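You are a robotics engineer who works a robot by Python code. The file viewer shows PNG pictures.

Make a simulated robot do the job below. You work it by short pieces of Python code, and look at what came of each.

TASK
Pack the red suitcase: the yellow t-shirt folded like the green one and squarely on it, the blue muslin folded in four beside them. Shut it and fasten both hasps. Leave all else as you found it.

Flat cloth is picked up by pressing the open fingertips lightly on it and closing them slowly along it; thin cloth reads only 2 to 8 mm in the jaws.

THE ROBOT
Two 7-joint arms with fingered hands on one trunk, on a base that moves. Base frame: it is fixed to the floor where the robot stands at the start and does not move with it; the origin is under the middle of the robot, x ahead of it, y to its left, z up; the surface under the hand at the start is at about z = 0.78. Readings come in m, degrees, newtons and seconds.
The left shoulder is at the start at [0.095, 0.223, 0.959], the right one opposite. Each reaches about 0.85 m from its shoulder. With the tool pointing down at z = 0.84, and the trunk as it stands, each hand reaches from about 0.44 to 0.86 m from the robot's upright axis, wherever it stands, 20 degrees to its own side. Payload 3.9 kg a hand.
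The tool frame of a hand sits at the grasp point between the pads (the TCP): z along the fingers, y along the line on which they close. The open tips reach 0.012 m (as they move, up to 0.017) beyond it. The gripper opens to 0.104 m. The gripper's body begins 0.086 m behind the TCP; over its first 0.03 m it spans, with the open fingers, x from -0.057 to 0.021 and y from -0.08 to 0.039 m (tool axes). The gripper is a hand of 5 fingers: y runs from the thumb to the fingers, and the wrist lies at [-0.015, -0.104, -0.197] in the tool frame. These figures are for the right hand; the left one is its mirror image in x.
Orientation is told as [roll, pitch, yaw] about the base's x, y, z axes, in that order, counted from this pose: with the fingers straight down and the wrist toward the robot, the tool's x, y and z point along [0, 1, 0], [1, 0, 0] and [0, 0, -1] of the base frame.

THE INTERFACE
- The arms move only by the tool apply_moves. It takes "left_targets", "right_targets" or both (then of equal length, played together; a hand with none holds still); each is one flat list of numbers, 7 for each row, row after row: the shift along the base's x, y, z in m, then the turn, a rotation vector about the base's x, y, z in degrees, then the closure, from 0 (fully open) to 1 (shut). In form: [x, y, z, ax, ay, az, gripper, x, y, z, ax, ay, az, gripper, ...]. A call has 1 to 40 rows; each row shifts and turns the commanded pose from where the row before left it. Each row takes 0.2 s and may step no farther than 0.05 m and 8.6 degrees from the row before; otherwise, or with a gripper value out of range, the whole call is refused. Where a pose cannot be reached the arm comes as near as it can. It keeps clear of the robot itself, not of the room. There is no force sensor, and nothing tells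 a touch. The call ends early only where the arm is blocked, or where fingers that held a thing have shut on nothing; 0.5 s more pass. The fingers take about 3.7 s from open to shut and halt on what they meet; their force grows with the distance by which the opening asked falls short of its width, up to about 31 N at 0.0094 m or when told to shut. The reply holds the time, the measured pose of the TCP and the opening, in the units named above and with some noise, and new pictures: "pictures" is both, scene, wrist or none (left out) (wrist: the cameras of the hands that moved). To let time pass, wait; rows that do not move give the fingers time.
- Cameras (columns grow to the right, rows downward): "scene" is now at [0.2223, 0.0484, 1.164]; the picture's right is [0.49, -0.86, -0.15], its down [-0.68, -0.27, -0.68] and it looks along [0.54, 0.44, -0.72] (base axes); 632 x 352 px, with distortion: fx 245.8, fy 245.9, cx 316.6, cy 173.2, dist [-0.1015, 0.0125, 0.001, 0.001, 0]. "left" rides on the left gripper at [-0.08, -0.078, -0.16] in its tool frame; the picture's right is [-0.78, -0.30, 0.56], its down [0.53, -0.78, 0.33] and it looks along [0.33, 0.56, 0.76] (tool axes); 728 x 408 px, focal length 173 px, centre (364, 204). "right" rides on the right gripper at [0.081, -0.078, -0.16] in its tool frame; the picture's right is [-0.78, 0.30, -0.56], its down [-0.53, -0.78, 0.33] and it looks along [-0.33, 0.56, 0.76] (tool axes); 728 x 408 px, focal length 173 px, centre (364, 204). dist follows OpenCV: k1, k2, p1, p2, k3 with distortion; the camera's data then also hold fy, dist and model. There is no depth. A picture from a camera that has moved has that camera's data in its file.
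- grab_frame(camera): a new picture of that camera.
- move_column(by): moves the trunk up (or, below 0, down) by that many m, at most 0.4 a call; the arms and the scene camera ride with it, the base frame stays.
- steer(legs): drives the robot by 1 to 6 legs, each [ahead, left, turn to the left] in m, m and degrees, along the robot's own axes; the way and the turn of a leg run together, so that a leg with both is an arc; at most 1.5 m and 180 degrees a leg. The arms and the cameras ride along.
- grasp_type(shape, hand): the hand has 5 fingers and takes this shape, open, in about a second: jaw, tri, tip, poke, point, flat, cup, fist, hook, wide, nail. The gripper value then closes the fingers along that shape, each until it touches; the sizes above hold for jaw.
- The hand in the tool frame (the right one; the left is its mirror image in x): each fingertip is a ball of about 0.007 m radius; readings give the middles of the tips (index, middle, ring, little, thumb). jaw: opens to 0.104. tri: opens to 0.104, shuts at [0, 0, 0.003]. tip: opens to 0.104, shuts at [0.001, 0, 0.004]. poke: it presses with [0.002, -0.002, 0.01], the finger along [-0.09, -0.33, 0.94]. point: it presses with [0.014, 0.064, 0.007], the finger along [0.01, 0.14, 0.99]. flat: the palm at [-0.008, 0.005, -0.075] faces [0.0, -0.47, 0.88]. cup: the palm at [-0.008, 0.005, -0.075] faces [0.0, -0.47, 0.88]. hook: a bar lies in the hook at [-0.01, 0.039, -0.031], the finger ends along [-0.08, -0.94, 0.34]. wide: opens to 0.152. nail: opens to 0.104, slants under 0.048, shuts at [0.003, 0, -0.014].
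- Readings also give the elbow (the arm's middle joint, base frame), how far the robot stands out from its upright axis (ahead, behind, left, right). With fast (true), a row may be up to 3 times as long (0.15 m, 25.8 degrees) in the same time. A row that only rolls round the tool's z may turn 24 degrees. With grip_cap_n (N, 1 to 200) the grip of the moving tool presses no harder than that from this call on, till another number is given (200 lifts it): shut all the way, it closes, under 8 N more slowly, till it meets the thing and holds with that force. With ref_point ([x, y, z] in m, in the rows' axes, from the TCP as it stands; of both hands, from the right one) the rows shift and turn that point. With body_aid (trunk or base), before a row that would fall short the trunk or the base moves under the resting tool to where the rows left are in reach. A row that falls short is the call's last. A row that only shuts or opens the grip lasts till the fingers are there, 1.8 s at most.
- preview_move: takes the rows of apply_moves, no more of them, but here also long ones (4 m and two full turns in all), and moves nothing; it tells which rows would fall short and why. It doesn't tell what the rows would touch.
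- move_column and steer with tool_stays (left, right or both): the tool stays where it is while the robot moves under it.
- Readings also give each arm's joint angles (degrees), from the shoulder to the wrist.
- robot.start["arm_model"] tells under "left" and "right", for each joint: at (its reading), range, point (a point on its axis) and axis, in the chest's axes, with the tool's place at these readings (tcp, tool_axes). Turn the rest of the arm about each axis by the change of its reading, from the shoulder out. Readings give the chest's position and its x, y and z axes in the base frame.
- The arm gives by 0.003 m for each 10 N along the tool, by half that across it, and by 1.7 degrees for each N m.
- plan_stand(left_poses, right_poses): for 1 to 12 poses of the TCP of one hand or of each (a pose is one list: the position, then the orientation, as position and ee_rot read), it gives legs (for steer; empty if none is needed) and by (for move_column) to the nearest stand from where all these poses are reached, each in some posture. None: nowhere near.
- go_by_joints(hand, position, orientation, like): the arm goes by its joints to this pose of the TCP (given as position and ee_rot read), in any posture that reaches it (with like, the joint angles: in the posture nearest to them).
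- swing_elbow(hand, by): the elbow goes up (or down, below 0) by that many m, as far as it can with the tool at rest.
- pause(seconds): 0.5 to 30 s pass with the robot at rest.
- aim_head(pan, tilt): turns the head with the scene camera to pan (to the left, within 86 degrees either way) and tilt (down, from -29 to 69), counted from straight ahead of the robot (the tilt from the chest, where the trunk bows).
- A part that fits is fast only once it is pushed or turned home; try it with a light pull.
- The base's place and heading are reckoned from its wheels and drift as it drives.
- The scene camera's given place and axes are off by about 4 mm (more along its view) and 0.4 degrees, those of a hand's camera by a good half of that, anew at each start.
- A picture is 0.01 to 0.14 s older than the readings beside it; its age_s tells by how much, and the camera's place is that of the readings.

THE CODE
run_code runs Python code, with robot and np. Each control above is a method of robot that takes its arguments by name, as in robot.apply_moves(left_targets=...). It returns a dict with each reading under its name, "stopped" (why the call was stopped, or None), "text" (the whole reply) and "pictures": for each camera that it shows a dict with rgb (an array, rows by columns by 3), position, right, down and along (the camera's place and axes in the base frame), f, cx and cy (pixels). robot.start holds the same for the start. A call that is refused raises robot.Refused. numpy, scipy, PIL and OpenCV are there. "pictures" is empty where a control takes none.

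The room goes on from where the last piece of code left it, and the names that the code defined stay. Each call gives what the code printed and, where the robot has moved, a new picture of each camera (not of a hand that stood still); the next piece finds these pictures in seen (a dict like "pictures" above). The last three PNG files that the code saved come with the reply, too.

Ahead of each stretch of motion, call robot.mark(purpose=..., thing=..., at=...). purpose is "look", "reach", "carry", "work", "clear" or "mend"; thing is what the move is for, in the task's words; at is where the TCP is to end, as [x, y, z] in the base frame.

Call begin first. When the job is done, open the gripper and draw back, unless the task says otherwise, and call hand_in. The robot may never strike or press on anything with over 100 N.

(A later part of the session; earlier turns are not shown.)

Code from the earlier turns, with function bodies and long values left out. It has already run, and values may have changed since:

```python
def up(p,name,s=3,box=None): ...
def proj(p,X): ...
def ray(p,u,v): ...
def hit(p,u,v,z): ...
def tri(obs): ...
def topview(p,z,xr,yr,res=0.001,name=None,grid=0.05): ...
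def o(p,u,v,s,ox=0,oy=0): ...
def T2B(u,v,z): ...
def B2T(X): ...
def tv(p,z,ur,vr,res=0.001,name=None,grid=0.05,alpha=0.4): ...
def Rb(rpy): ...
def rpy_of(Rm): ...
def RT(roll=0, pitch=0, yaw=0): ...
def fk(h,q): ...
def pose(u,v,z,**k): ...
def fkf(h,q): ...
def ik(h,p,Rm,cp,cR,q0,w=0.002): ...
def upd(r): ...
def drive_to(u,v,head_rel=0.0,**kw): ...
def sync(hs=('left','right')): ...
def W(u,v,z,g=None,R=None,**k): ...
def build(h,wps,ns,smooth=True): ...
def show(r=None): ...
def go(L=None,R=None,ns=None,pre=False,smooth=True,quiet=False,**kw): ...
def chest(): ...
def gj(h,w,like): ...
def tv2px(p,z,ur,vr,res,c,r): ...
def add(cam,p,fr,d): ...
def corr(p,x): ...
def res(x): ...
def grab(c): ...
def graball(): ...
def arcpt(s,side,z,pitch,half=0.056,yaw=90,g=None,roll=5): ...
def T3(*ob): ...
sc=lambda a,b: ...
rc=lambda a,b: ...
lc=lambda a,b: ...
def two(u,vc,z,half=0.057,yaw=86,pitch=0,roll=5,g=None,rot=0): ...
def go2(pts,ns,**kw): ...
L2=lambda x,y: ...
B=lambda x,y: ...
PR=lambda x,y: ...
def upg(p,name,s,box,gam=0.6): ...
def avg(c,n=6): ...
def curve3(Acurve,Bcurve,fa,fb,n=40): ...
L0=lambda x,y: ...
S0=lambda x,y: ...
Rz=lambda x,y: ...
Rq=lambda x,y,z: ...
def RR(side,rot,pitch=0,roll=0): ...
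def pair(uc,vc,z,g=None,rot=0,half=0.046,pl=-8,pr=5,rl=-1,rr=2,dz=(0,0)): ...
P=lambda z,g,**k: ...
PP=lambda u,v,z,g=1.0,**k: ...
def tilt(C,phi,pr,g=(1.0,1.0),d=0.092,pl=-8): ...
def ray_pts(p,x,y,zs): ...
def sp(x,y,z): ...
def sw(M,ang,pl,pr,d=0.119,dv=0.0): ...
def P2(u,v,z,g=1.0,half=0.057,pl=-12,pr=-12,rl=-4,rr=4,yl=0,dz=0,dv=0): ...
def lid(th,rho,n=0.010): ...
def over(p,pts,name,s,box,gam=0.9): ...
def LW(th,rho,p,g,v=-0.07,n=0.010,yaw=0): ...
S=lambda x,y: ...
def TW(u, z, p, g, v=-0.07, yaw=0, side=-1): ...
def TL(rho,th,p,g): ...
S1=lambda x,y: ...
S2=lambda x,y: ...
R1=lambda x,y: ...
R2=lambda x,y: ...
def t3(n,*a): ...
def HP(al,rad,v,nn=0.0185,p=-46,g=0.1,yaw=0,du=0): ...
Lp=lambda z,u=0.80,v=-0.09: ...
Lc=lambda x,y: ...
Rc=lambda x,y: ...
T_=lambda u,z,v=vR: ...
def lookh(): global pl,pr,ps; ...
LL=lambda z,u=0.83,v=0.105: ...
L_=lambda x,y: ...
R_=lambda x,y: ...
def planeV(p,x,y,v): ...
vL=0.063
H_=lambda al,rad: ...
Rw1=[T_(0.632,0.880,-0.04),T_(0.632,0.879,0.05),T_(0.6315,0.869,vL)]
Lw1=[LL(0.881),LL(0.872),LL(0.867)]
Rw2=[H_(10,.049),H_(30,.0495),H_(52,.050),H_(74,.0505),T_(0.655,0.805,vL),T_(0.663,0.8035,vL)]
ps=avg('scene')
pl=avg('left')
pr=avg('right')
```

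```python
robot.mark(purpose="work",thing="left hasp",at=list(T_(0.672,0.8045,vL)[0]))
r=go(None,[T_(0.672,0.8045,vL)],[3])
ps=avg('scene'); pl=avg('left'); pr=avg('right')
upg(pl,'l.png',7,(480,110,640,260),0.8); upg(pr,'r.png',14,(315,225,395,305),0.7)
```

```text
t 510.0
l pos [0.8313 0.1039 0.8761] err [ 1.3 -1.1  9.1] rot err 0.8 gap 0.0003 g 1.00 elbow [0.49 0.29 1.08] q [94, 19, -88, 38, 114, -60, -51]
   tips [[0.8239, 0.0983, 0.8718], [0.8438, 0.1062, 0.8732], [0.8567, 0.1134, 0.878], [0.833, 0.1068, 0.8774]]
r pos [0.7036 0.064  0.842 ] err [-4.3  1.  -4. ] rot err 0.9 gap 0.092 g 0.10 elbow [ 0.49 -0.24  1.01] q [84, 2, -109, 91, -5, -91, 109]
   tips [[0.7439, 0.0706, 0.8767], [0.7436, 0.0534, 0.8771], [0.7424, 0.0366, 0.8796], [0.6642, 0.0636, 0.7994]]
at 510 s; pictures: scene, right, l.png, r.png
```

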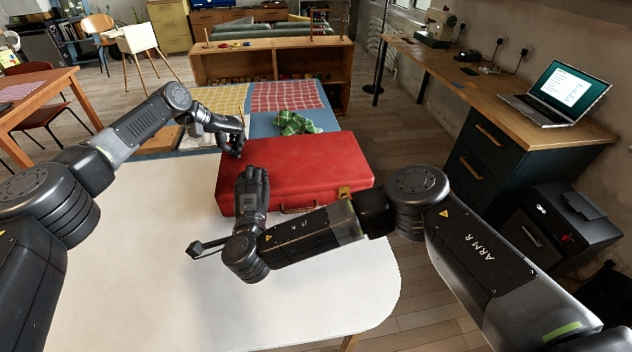

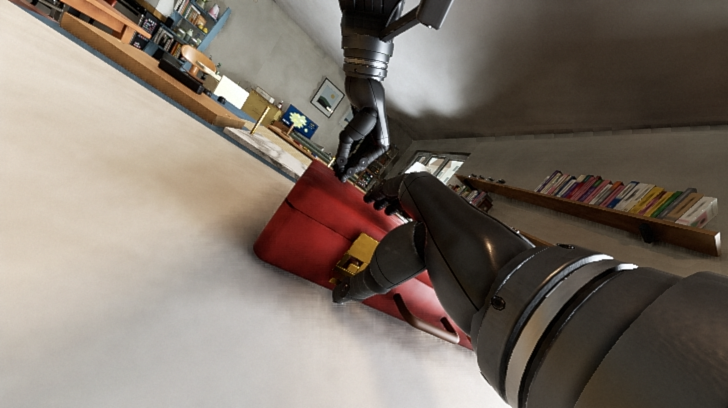

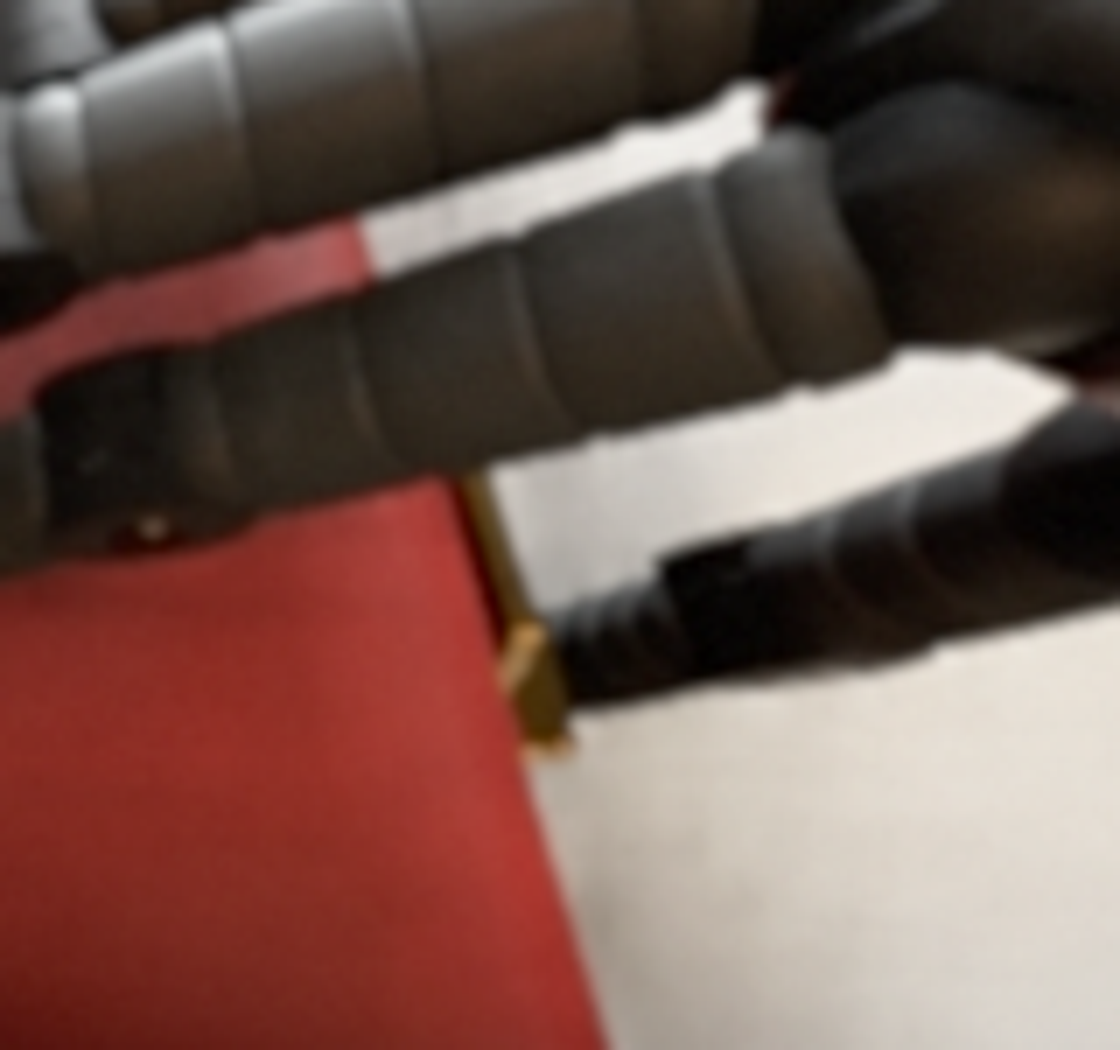

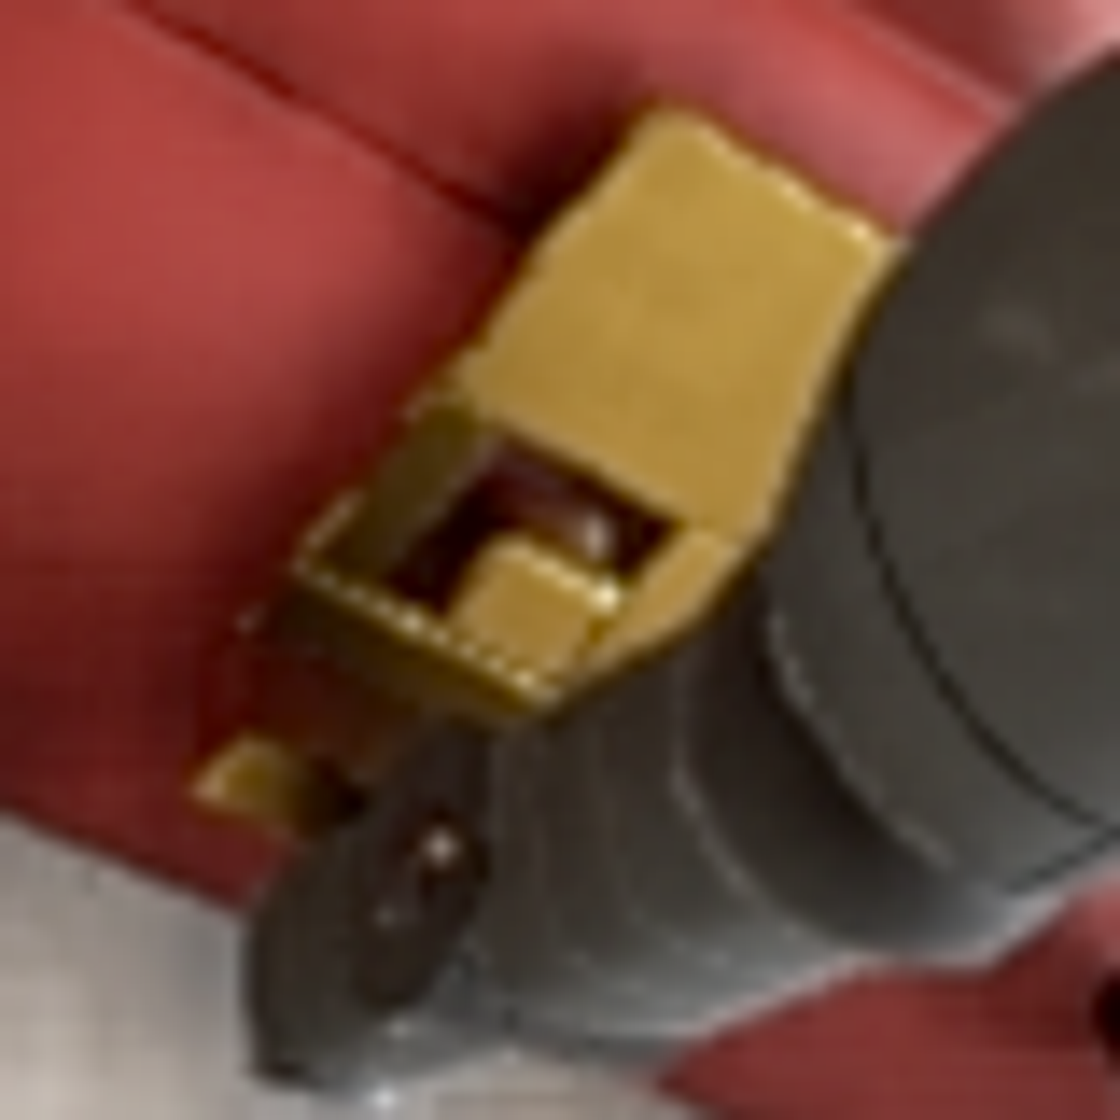

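```python
Rw=[T_(0.655,0.8025,vL),T_(0.635,0.808,0.055),TW(0.605,0.835,-46,0.0,v=0.0)]
Lw=[LL(0.873),W(0.825,0.112,0.90,1.0,yaw=-62,pitch=-3),W(0.78,0.18,0.95,0.7,yaw=-55,pitch=-6)]
Rw3=[W(0.61,-0.15,0.925,0.0,yaw=5,pitch=-40),W(0.58,-0.30,0.95,0.0,yaw=10,pitch=-35)]
Lw3=[W(0.70,0.26,0.975,0.3,yaw=-42,pitch=-14),W(0.62,0.31,0.98,0.0,yaw=-30,pitch=-22)]
r=go(Lw+Lw3,Rw+Rw3,[2,2,4,5,5],pre=True)
```

```text
left rows 18 max step 0.028 m 3.1 deg
right rows 18 max step 0.036 m 1.6 deg
right hand would fall short: row 15, 16, 17 (row 15: joint 4 at its end (1 is at the shoulder); short by 0.006 m and 0.0 degrees; the last pose is in reach with the trunk moved by 0.05 m; with body_aid the robot looks for a place from which the rows are in reach)
left fingertips at the last pose, as now bent (base frame): [[0.498, 0.474, 0.975], [0.505, 0.493, 0.98], [0.505, 0.508, 0.986], [0.506, 0.521, 1.001], [0.495, 0.485, 0.982]]
right fingertips at the last pose, as now bent (base frame): [[0.681, -0.084, 0.975], [0.688, -0.099, 0.977], [0.695, -0.115, 0.982], [0.691, -0.131, 0.998], [0.603, -0.135, 0.915]]
at 510 s; pictures: scene
```

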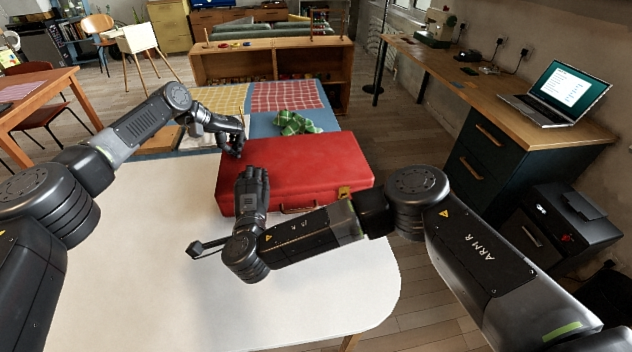

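```python
Rw3=[W(0.625,-0.17,0.945,0.0,yaw=3,pitch=-35),W(0.62,-0.36,0.97,0.0,yaw=5,pitch=-22)]
r=go(Lw+Lw3,Rw+Rw3,[2,2,4,5,6],pre=True)
```

```text
left rows 19 max step 0.028 m 3.1 deg
right rows 19 max step 0.041 m 2.3 deg
every row is in reach
left fingertips at the last pose, as now bent (base frame): [[0.498, 0.474, 0.975], [0.505, 0.493, 0.98], [0.505, 0.508, 0.986], [0.506, 0.521, 1.001], [0.495, 0.486, 0.982]]
right fingertips at the last pose, as now bent (base frame): [[0.744, -0.131, 0.986], [0.75, -0.147, 0.986], [0.757, -0.163, 0.99], [0.755, -0.179, 1.007], [0.651, -0.177, 0.946]]
at 510 s; pictures: scene
```

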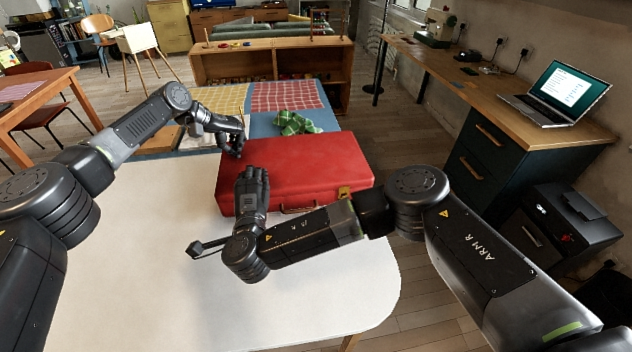

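```python
robot.mark(purpose="clear",thing="red suitcase",at=list(Rw3[-1][0]))
r=go(Lw,Rw,[2,2,4])
ps=avg('scene'); pl=avg('left'); pr=avg('right')
upg(ps,'s2.png',6,(170,80,390,260),0.9); upg(pl,'l.png',3,(330,0,728,330),0.8); upg(pr,'r.png',5,(200,170,480,380),0.8)
print(B2T(pl['position']),B2T(pr['position']))
```

```text
t 513.0
l pos [0.7793 0.1801 0.9507] err [-0.7  0.1  0.7] rot err 0.3 gap 0.0306 g 0.70 elbow [0.43 0.4  1.12] q [104, 41, -93, 69, 111, -56, -33]
   tips [[0.7876, 0.1589, 0.9474], [0.8014, 0.1675, 0.9489], [0.815, 0.1771, 0.9542], [0.767, 0.1999, 0.9469]]
r pos [0.6434 0.0009 0.8801] err [-1.1  0.9 -0.1] rot err 0.4 gap 0.0943 g 0.00 elbow [ 0.49 -0.3   1.03] q [88, 12, -110, 115, -6, -104, 108]
   tips [[0.6872, 0.0069, 0.9194], [0.6875, -0.011, 0.9203], [0.6856, -0.026, 0.9227], [0.6029, 0.0006, 0.8364]]
[0.65164016 0.20050633 1.09727228] [0.47737696 0.08030029 0.93453925]
at 514 s; pictures: scene, right, left, s2.png, l.png, r.png
```

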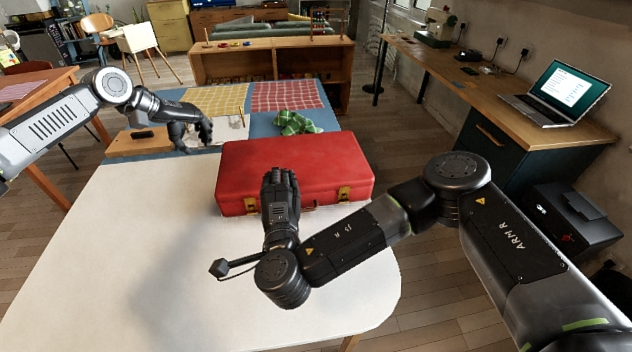

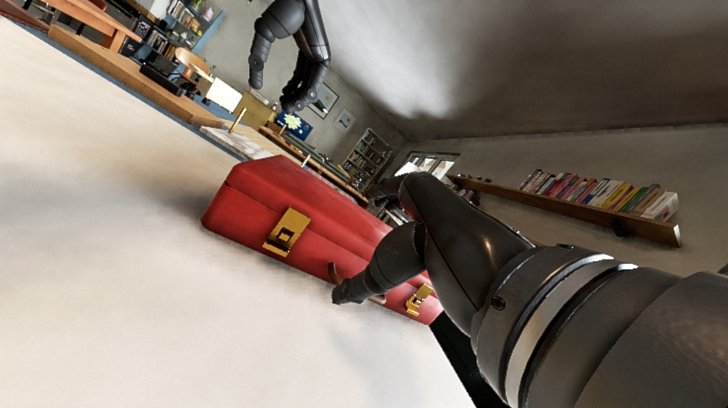

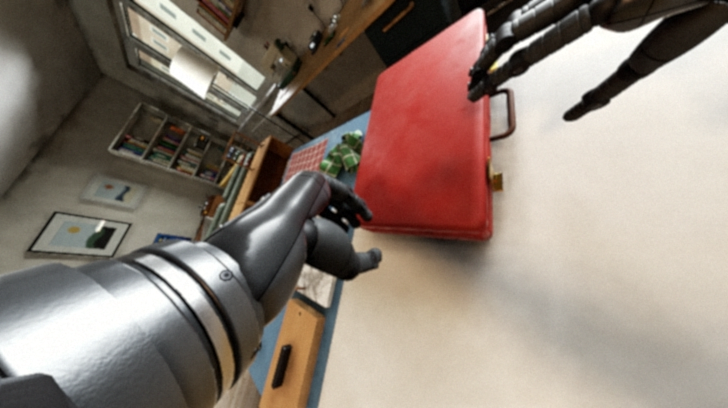

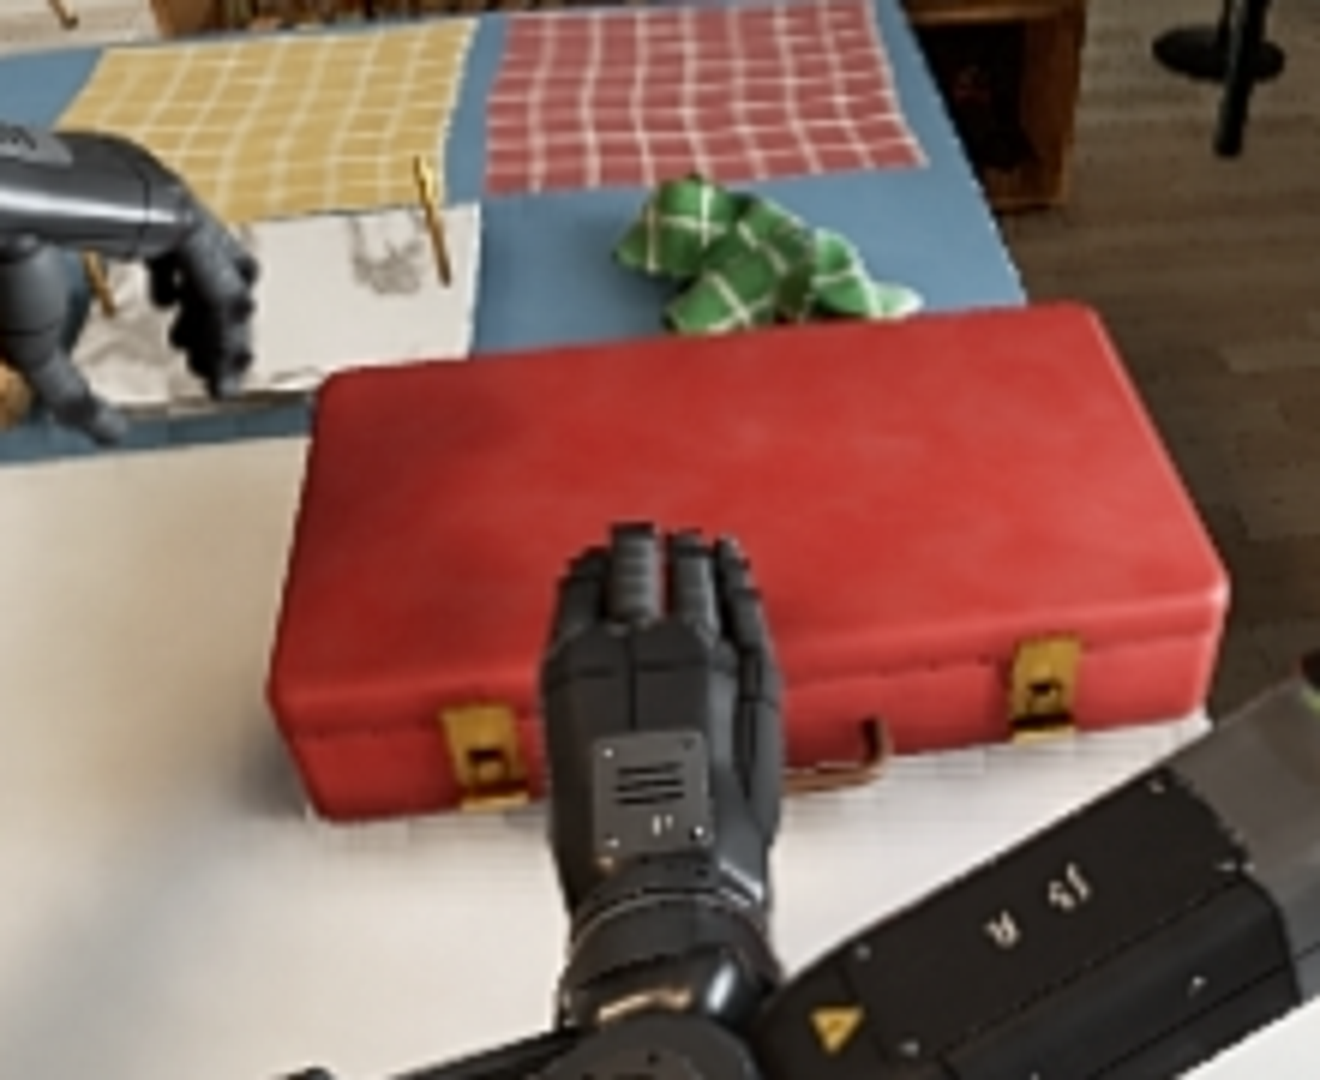

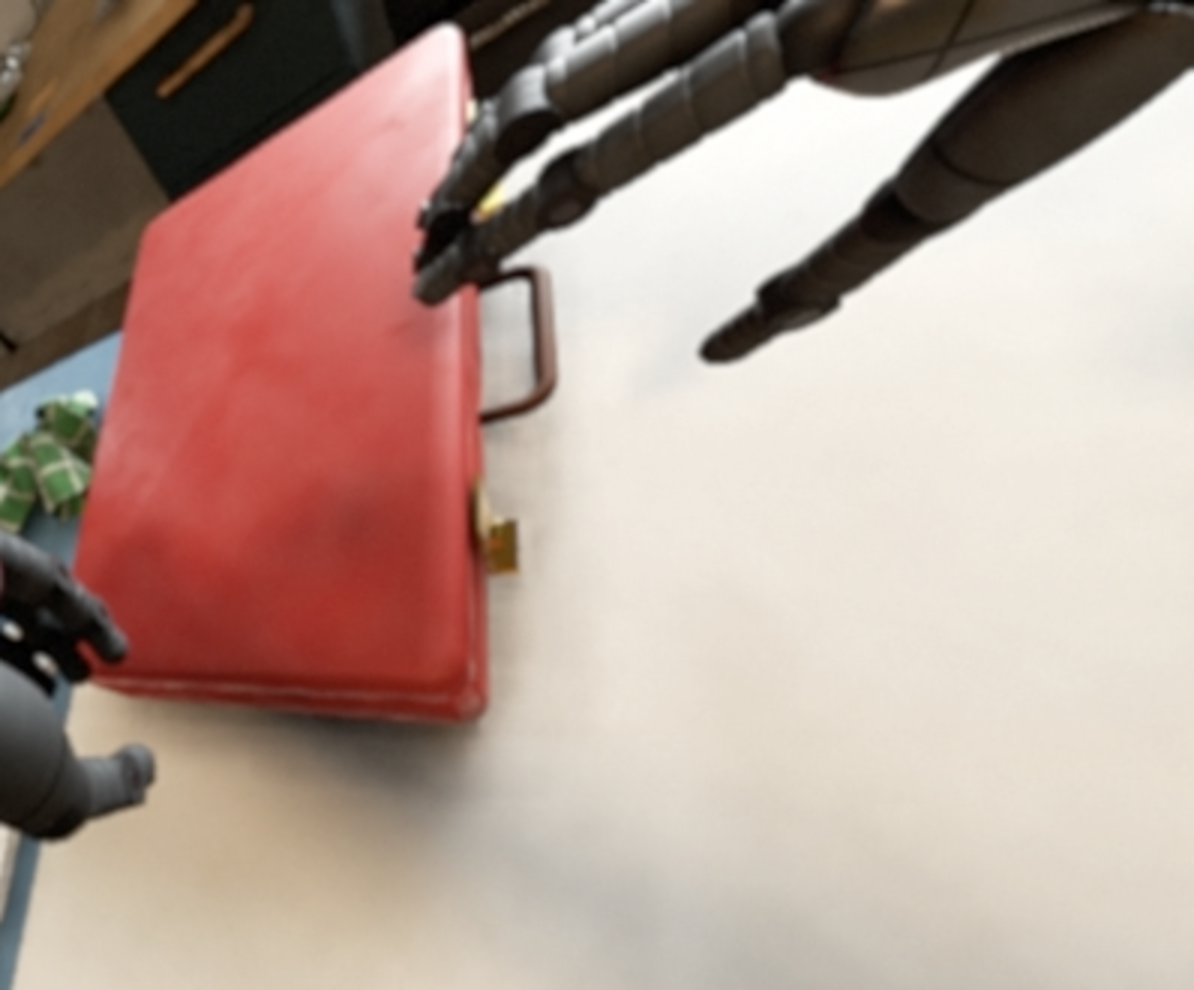

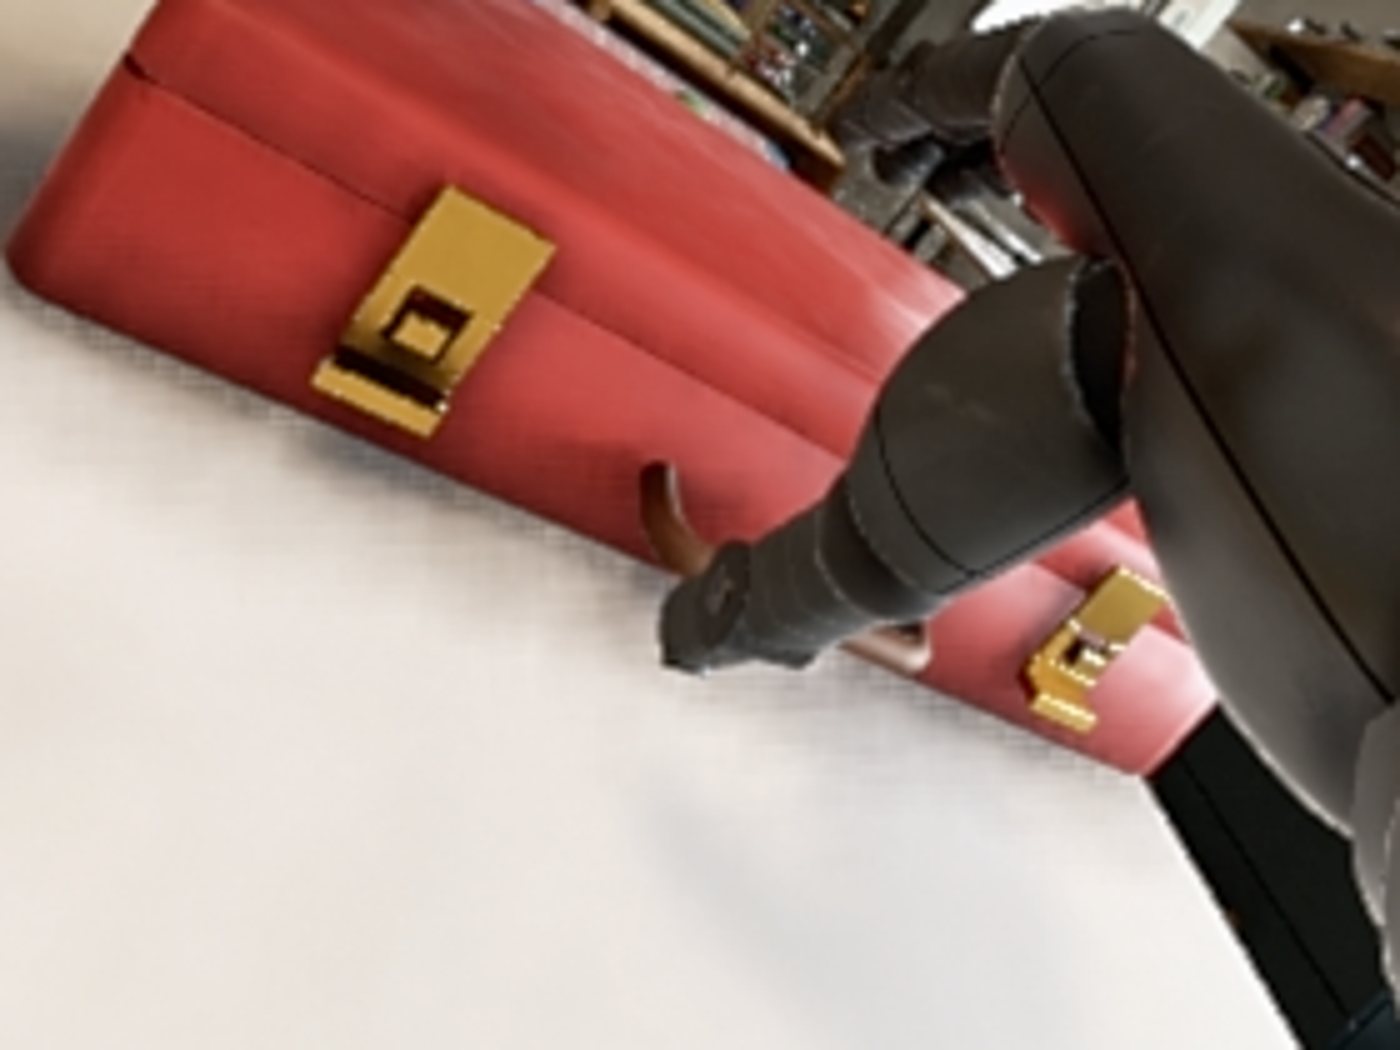

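```python
r=go(Lw3,Rw3,[6,7])
ps=avg('scene'); pl=avg('left'); pr=avg('right')
upg(ps,'s2.png',6,(180,90,400,250),0.9); upg(pl,'l.png',2,(0,0,728,408),0.8); upg(pr,'r.png',2,(0,0,728,408),0.8)
for nm,(x,y) in {'front left foot':(315,815),'front right foot':(1205,710)}.items():
    print(nm,B2T(hit(*o(ps,x,y,6,170,80),0.78)).round(3))
```

```text
t 519.7
l pos [0.6198 0.3097 0.9801] err [-0.2 -0.3  0.1] rot err 0.2 gap 0.1026 g 0.00 elbow [0.21 0.53 1.09] q [110, 88, -94, 121, 78, -42, 7]
   tips [[0.6618, 0.2773, 0.9928], [0.6731, 0.2891, 0.9969], [0.6805, 0.3034, 1.0052], [0.5726, 0.3392, 0.9581]]
r pos [ 0.6206 -0.3596  0.9696] err [ 0.6  0.4 -0.4] rot err 0.3 gap 0.0943 g 0.00 elbow [ 0.21 -0.57  1.1 ] q [114, 86, -102, 128, 49, -50, 53]
   tips [[0.6759, -0.3488, 0.9875], [0.6771, -0.3657, 0.9884], [0.6783, -0.3814, 0.9921], [0.566, -0.3647, 0.9462]]
front left foot [0.69  0.147 0.78 ]
front right foot [ 0.699 -0.263  0.78 ]
at 521 s; pictures: scene, right, left, s2.png, l.png, r.png
```

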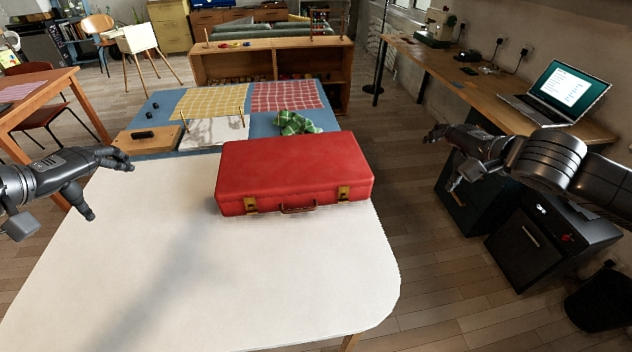

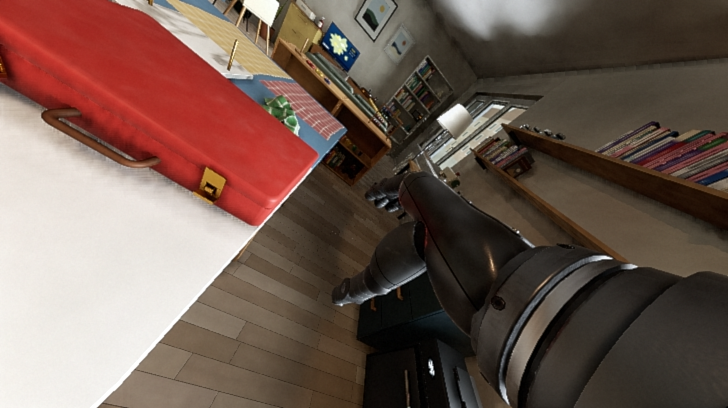

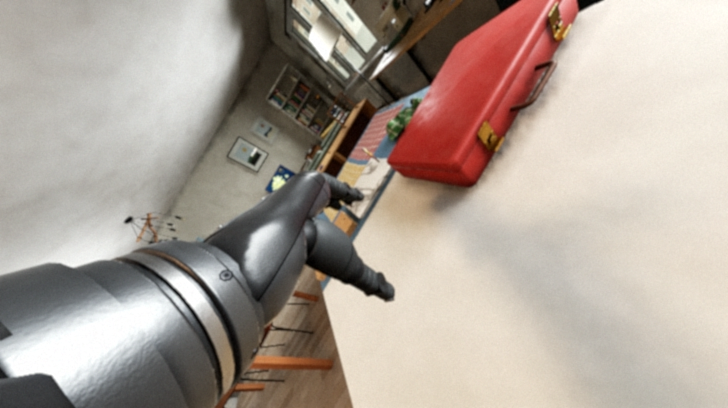

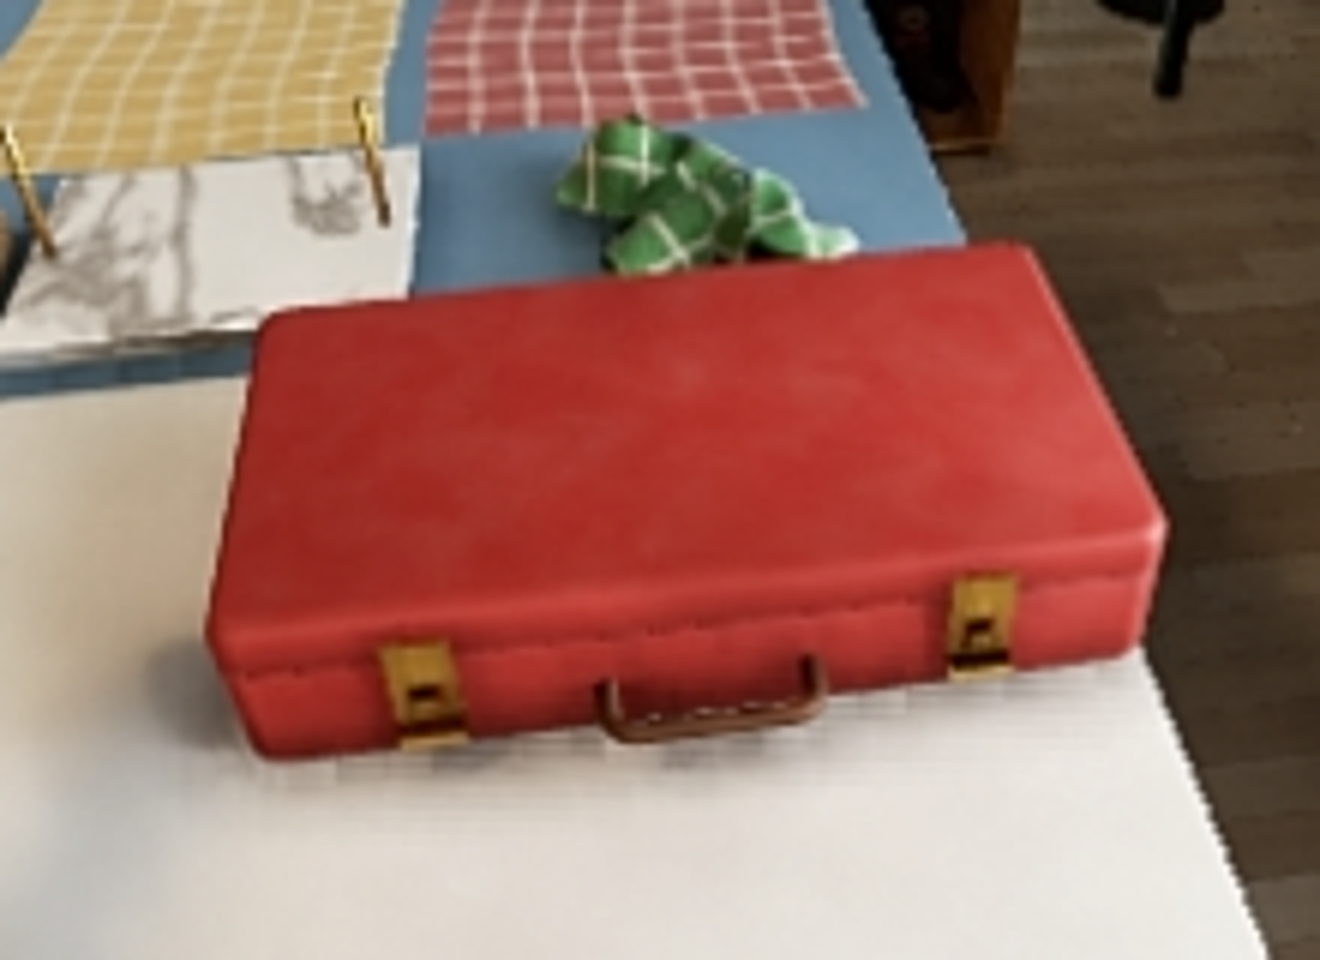

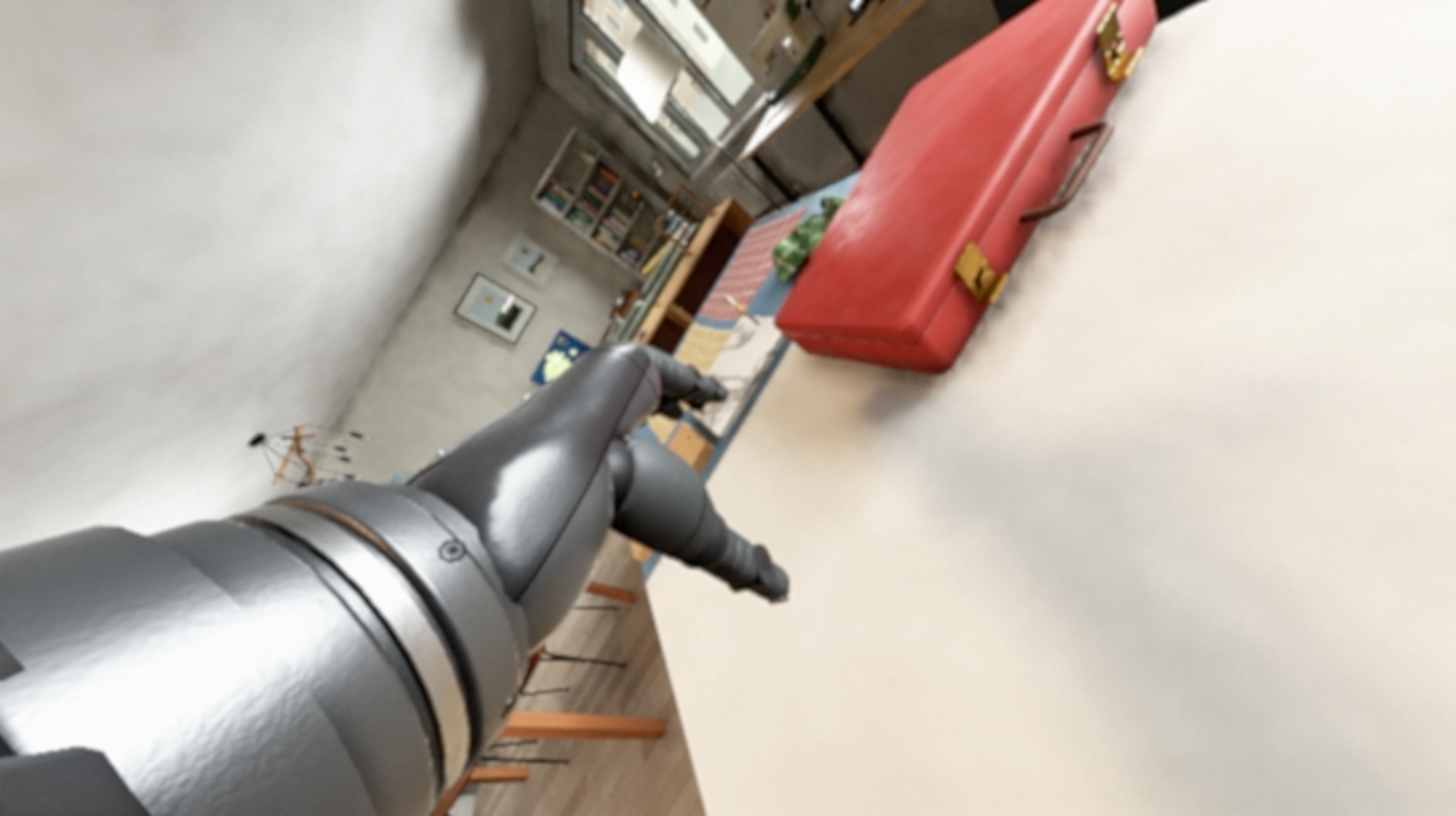

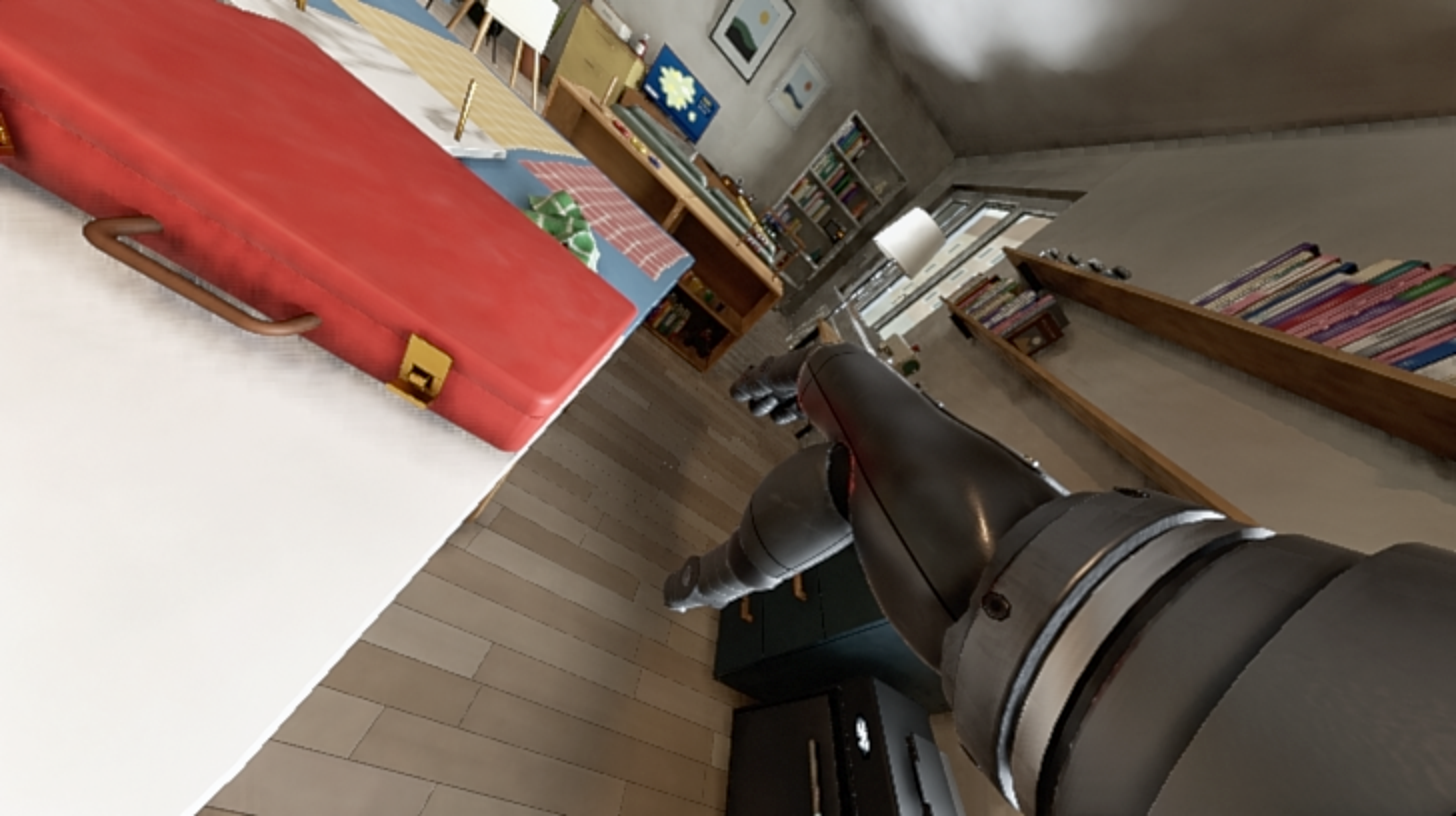

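Request:
hand_in()

```text
Handed in.
```

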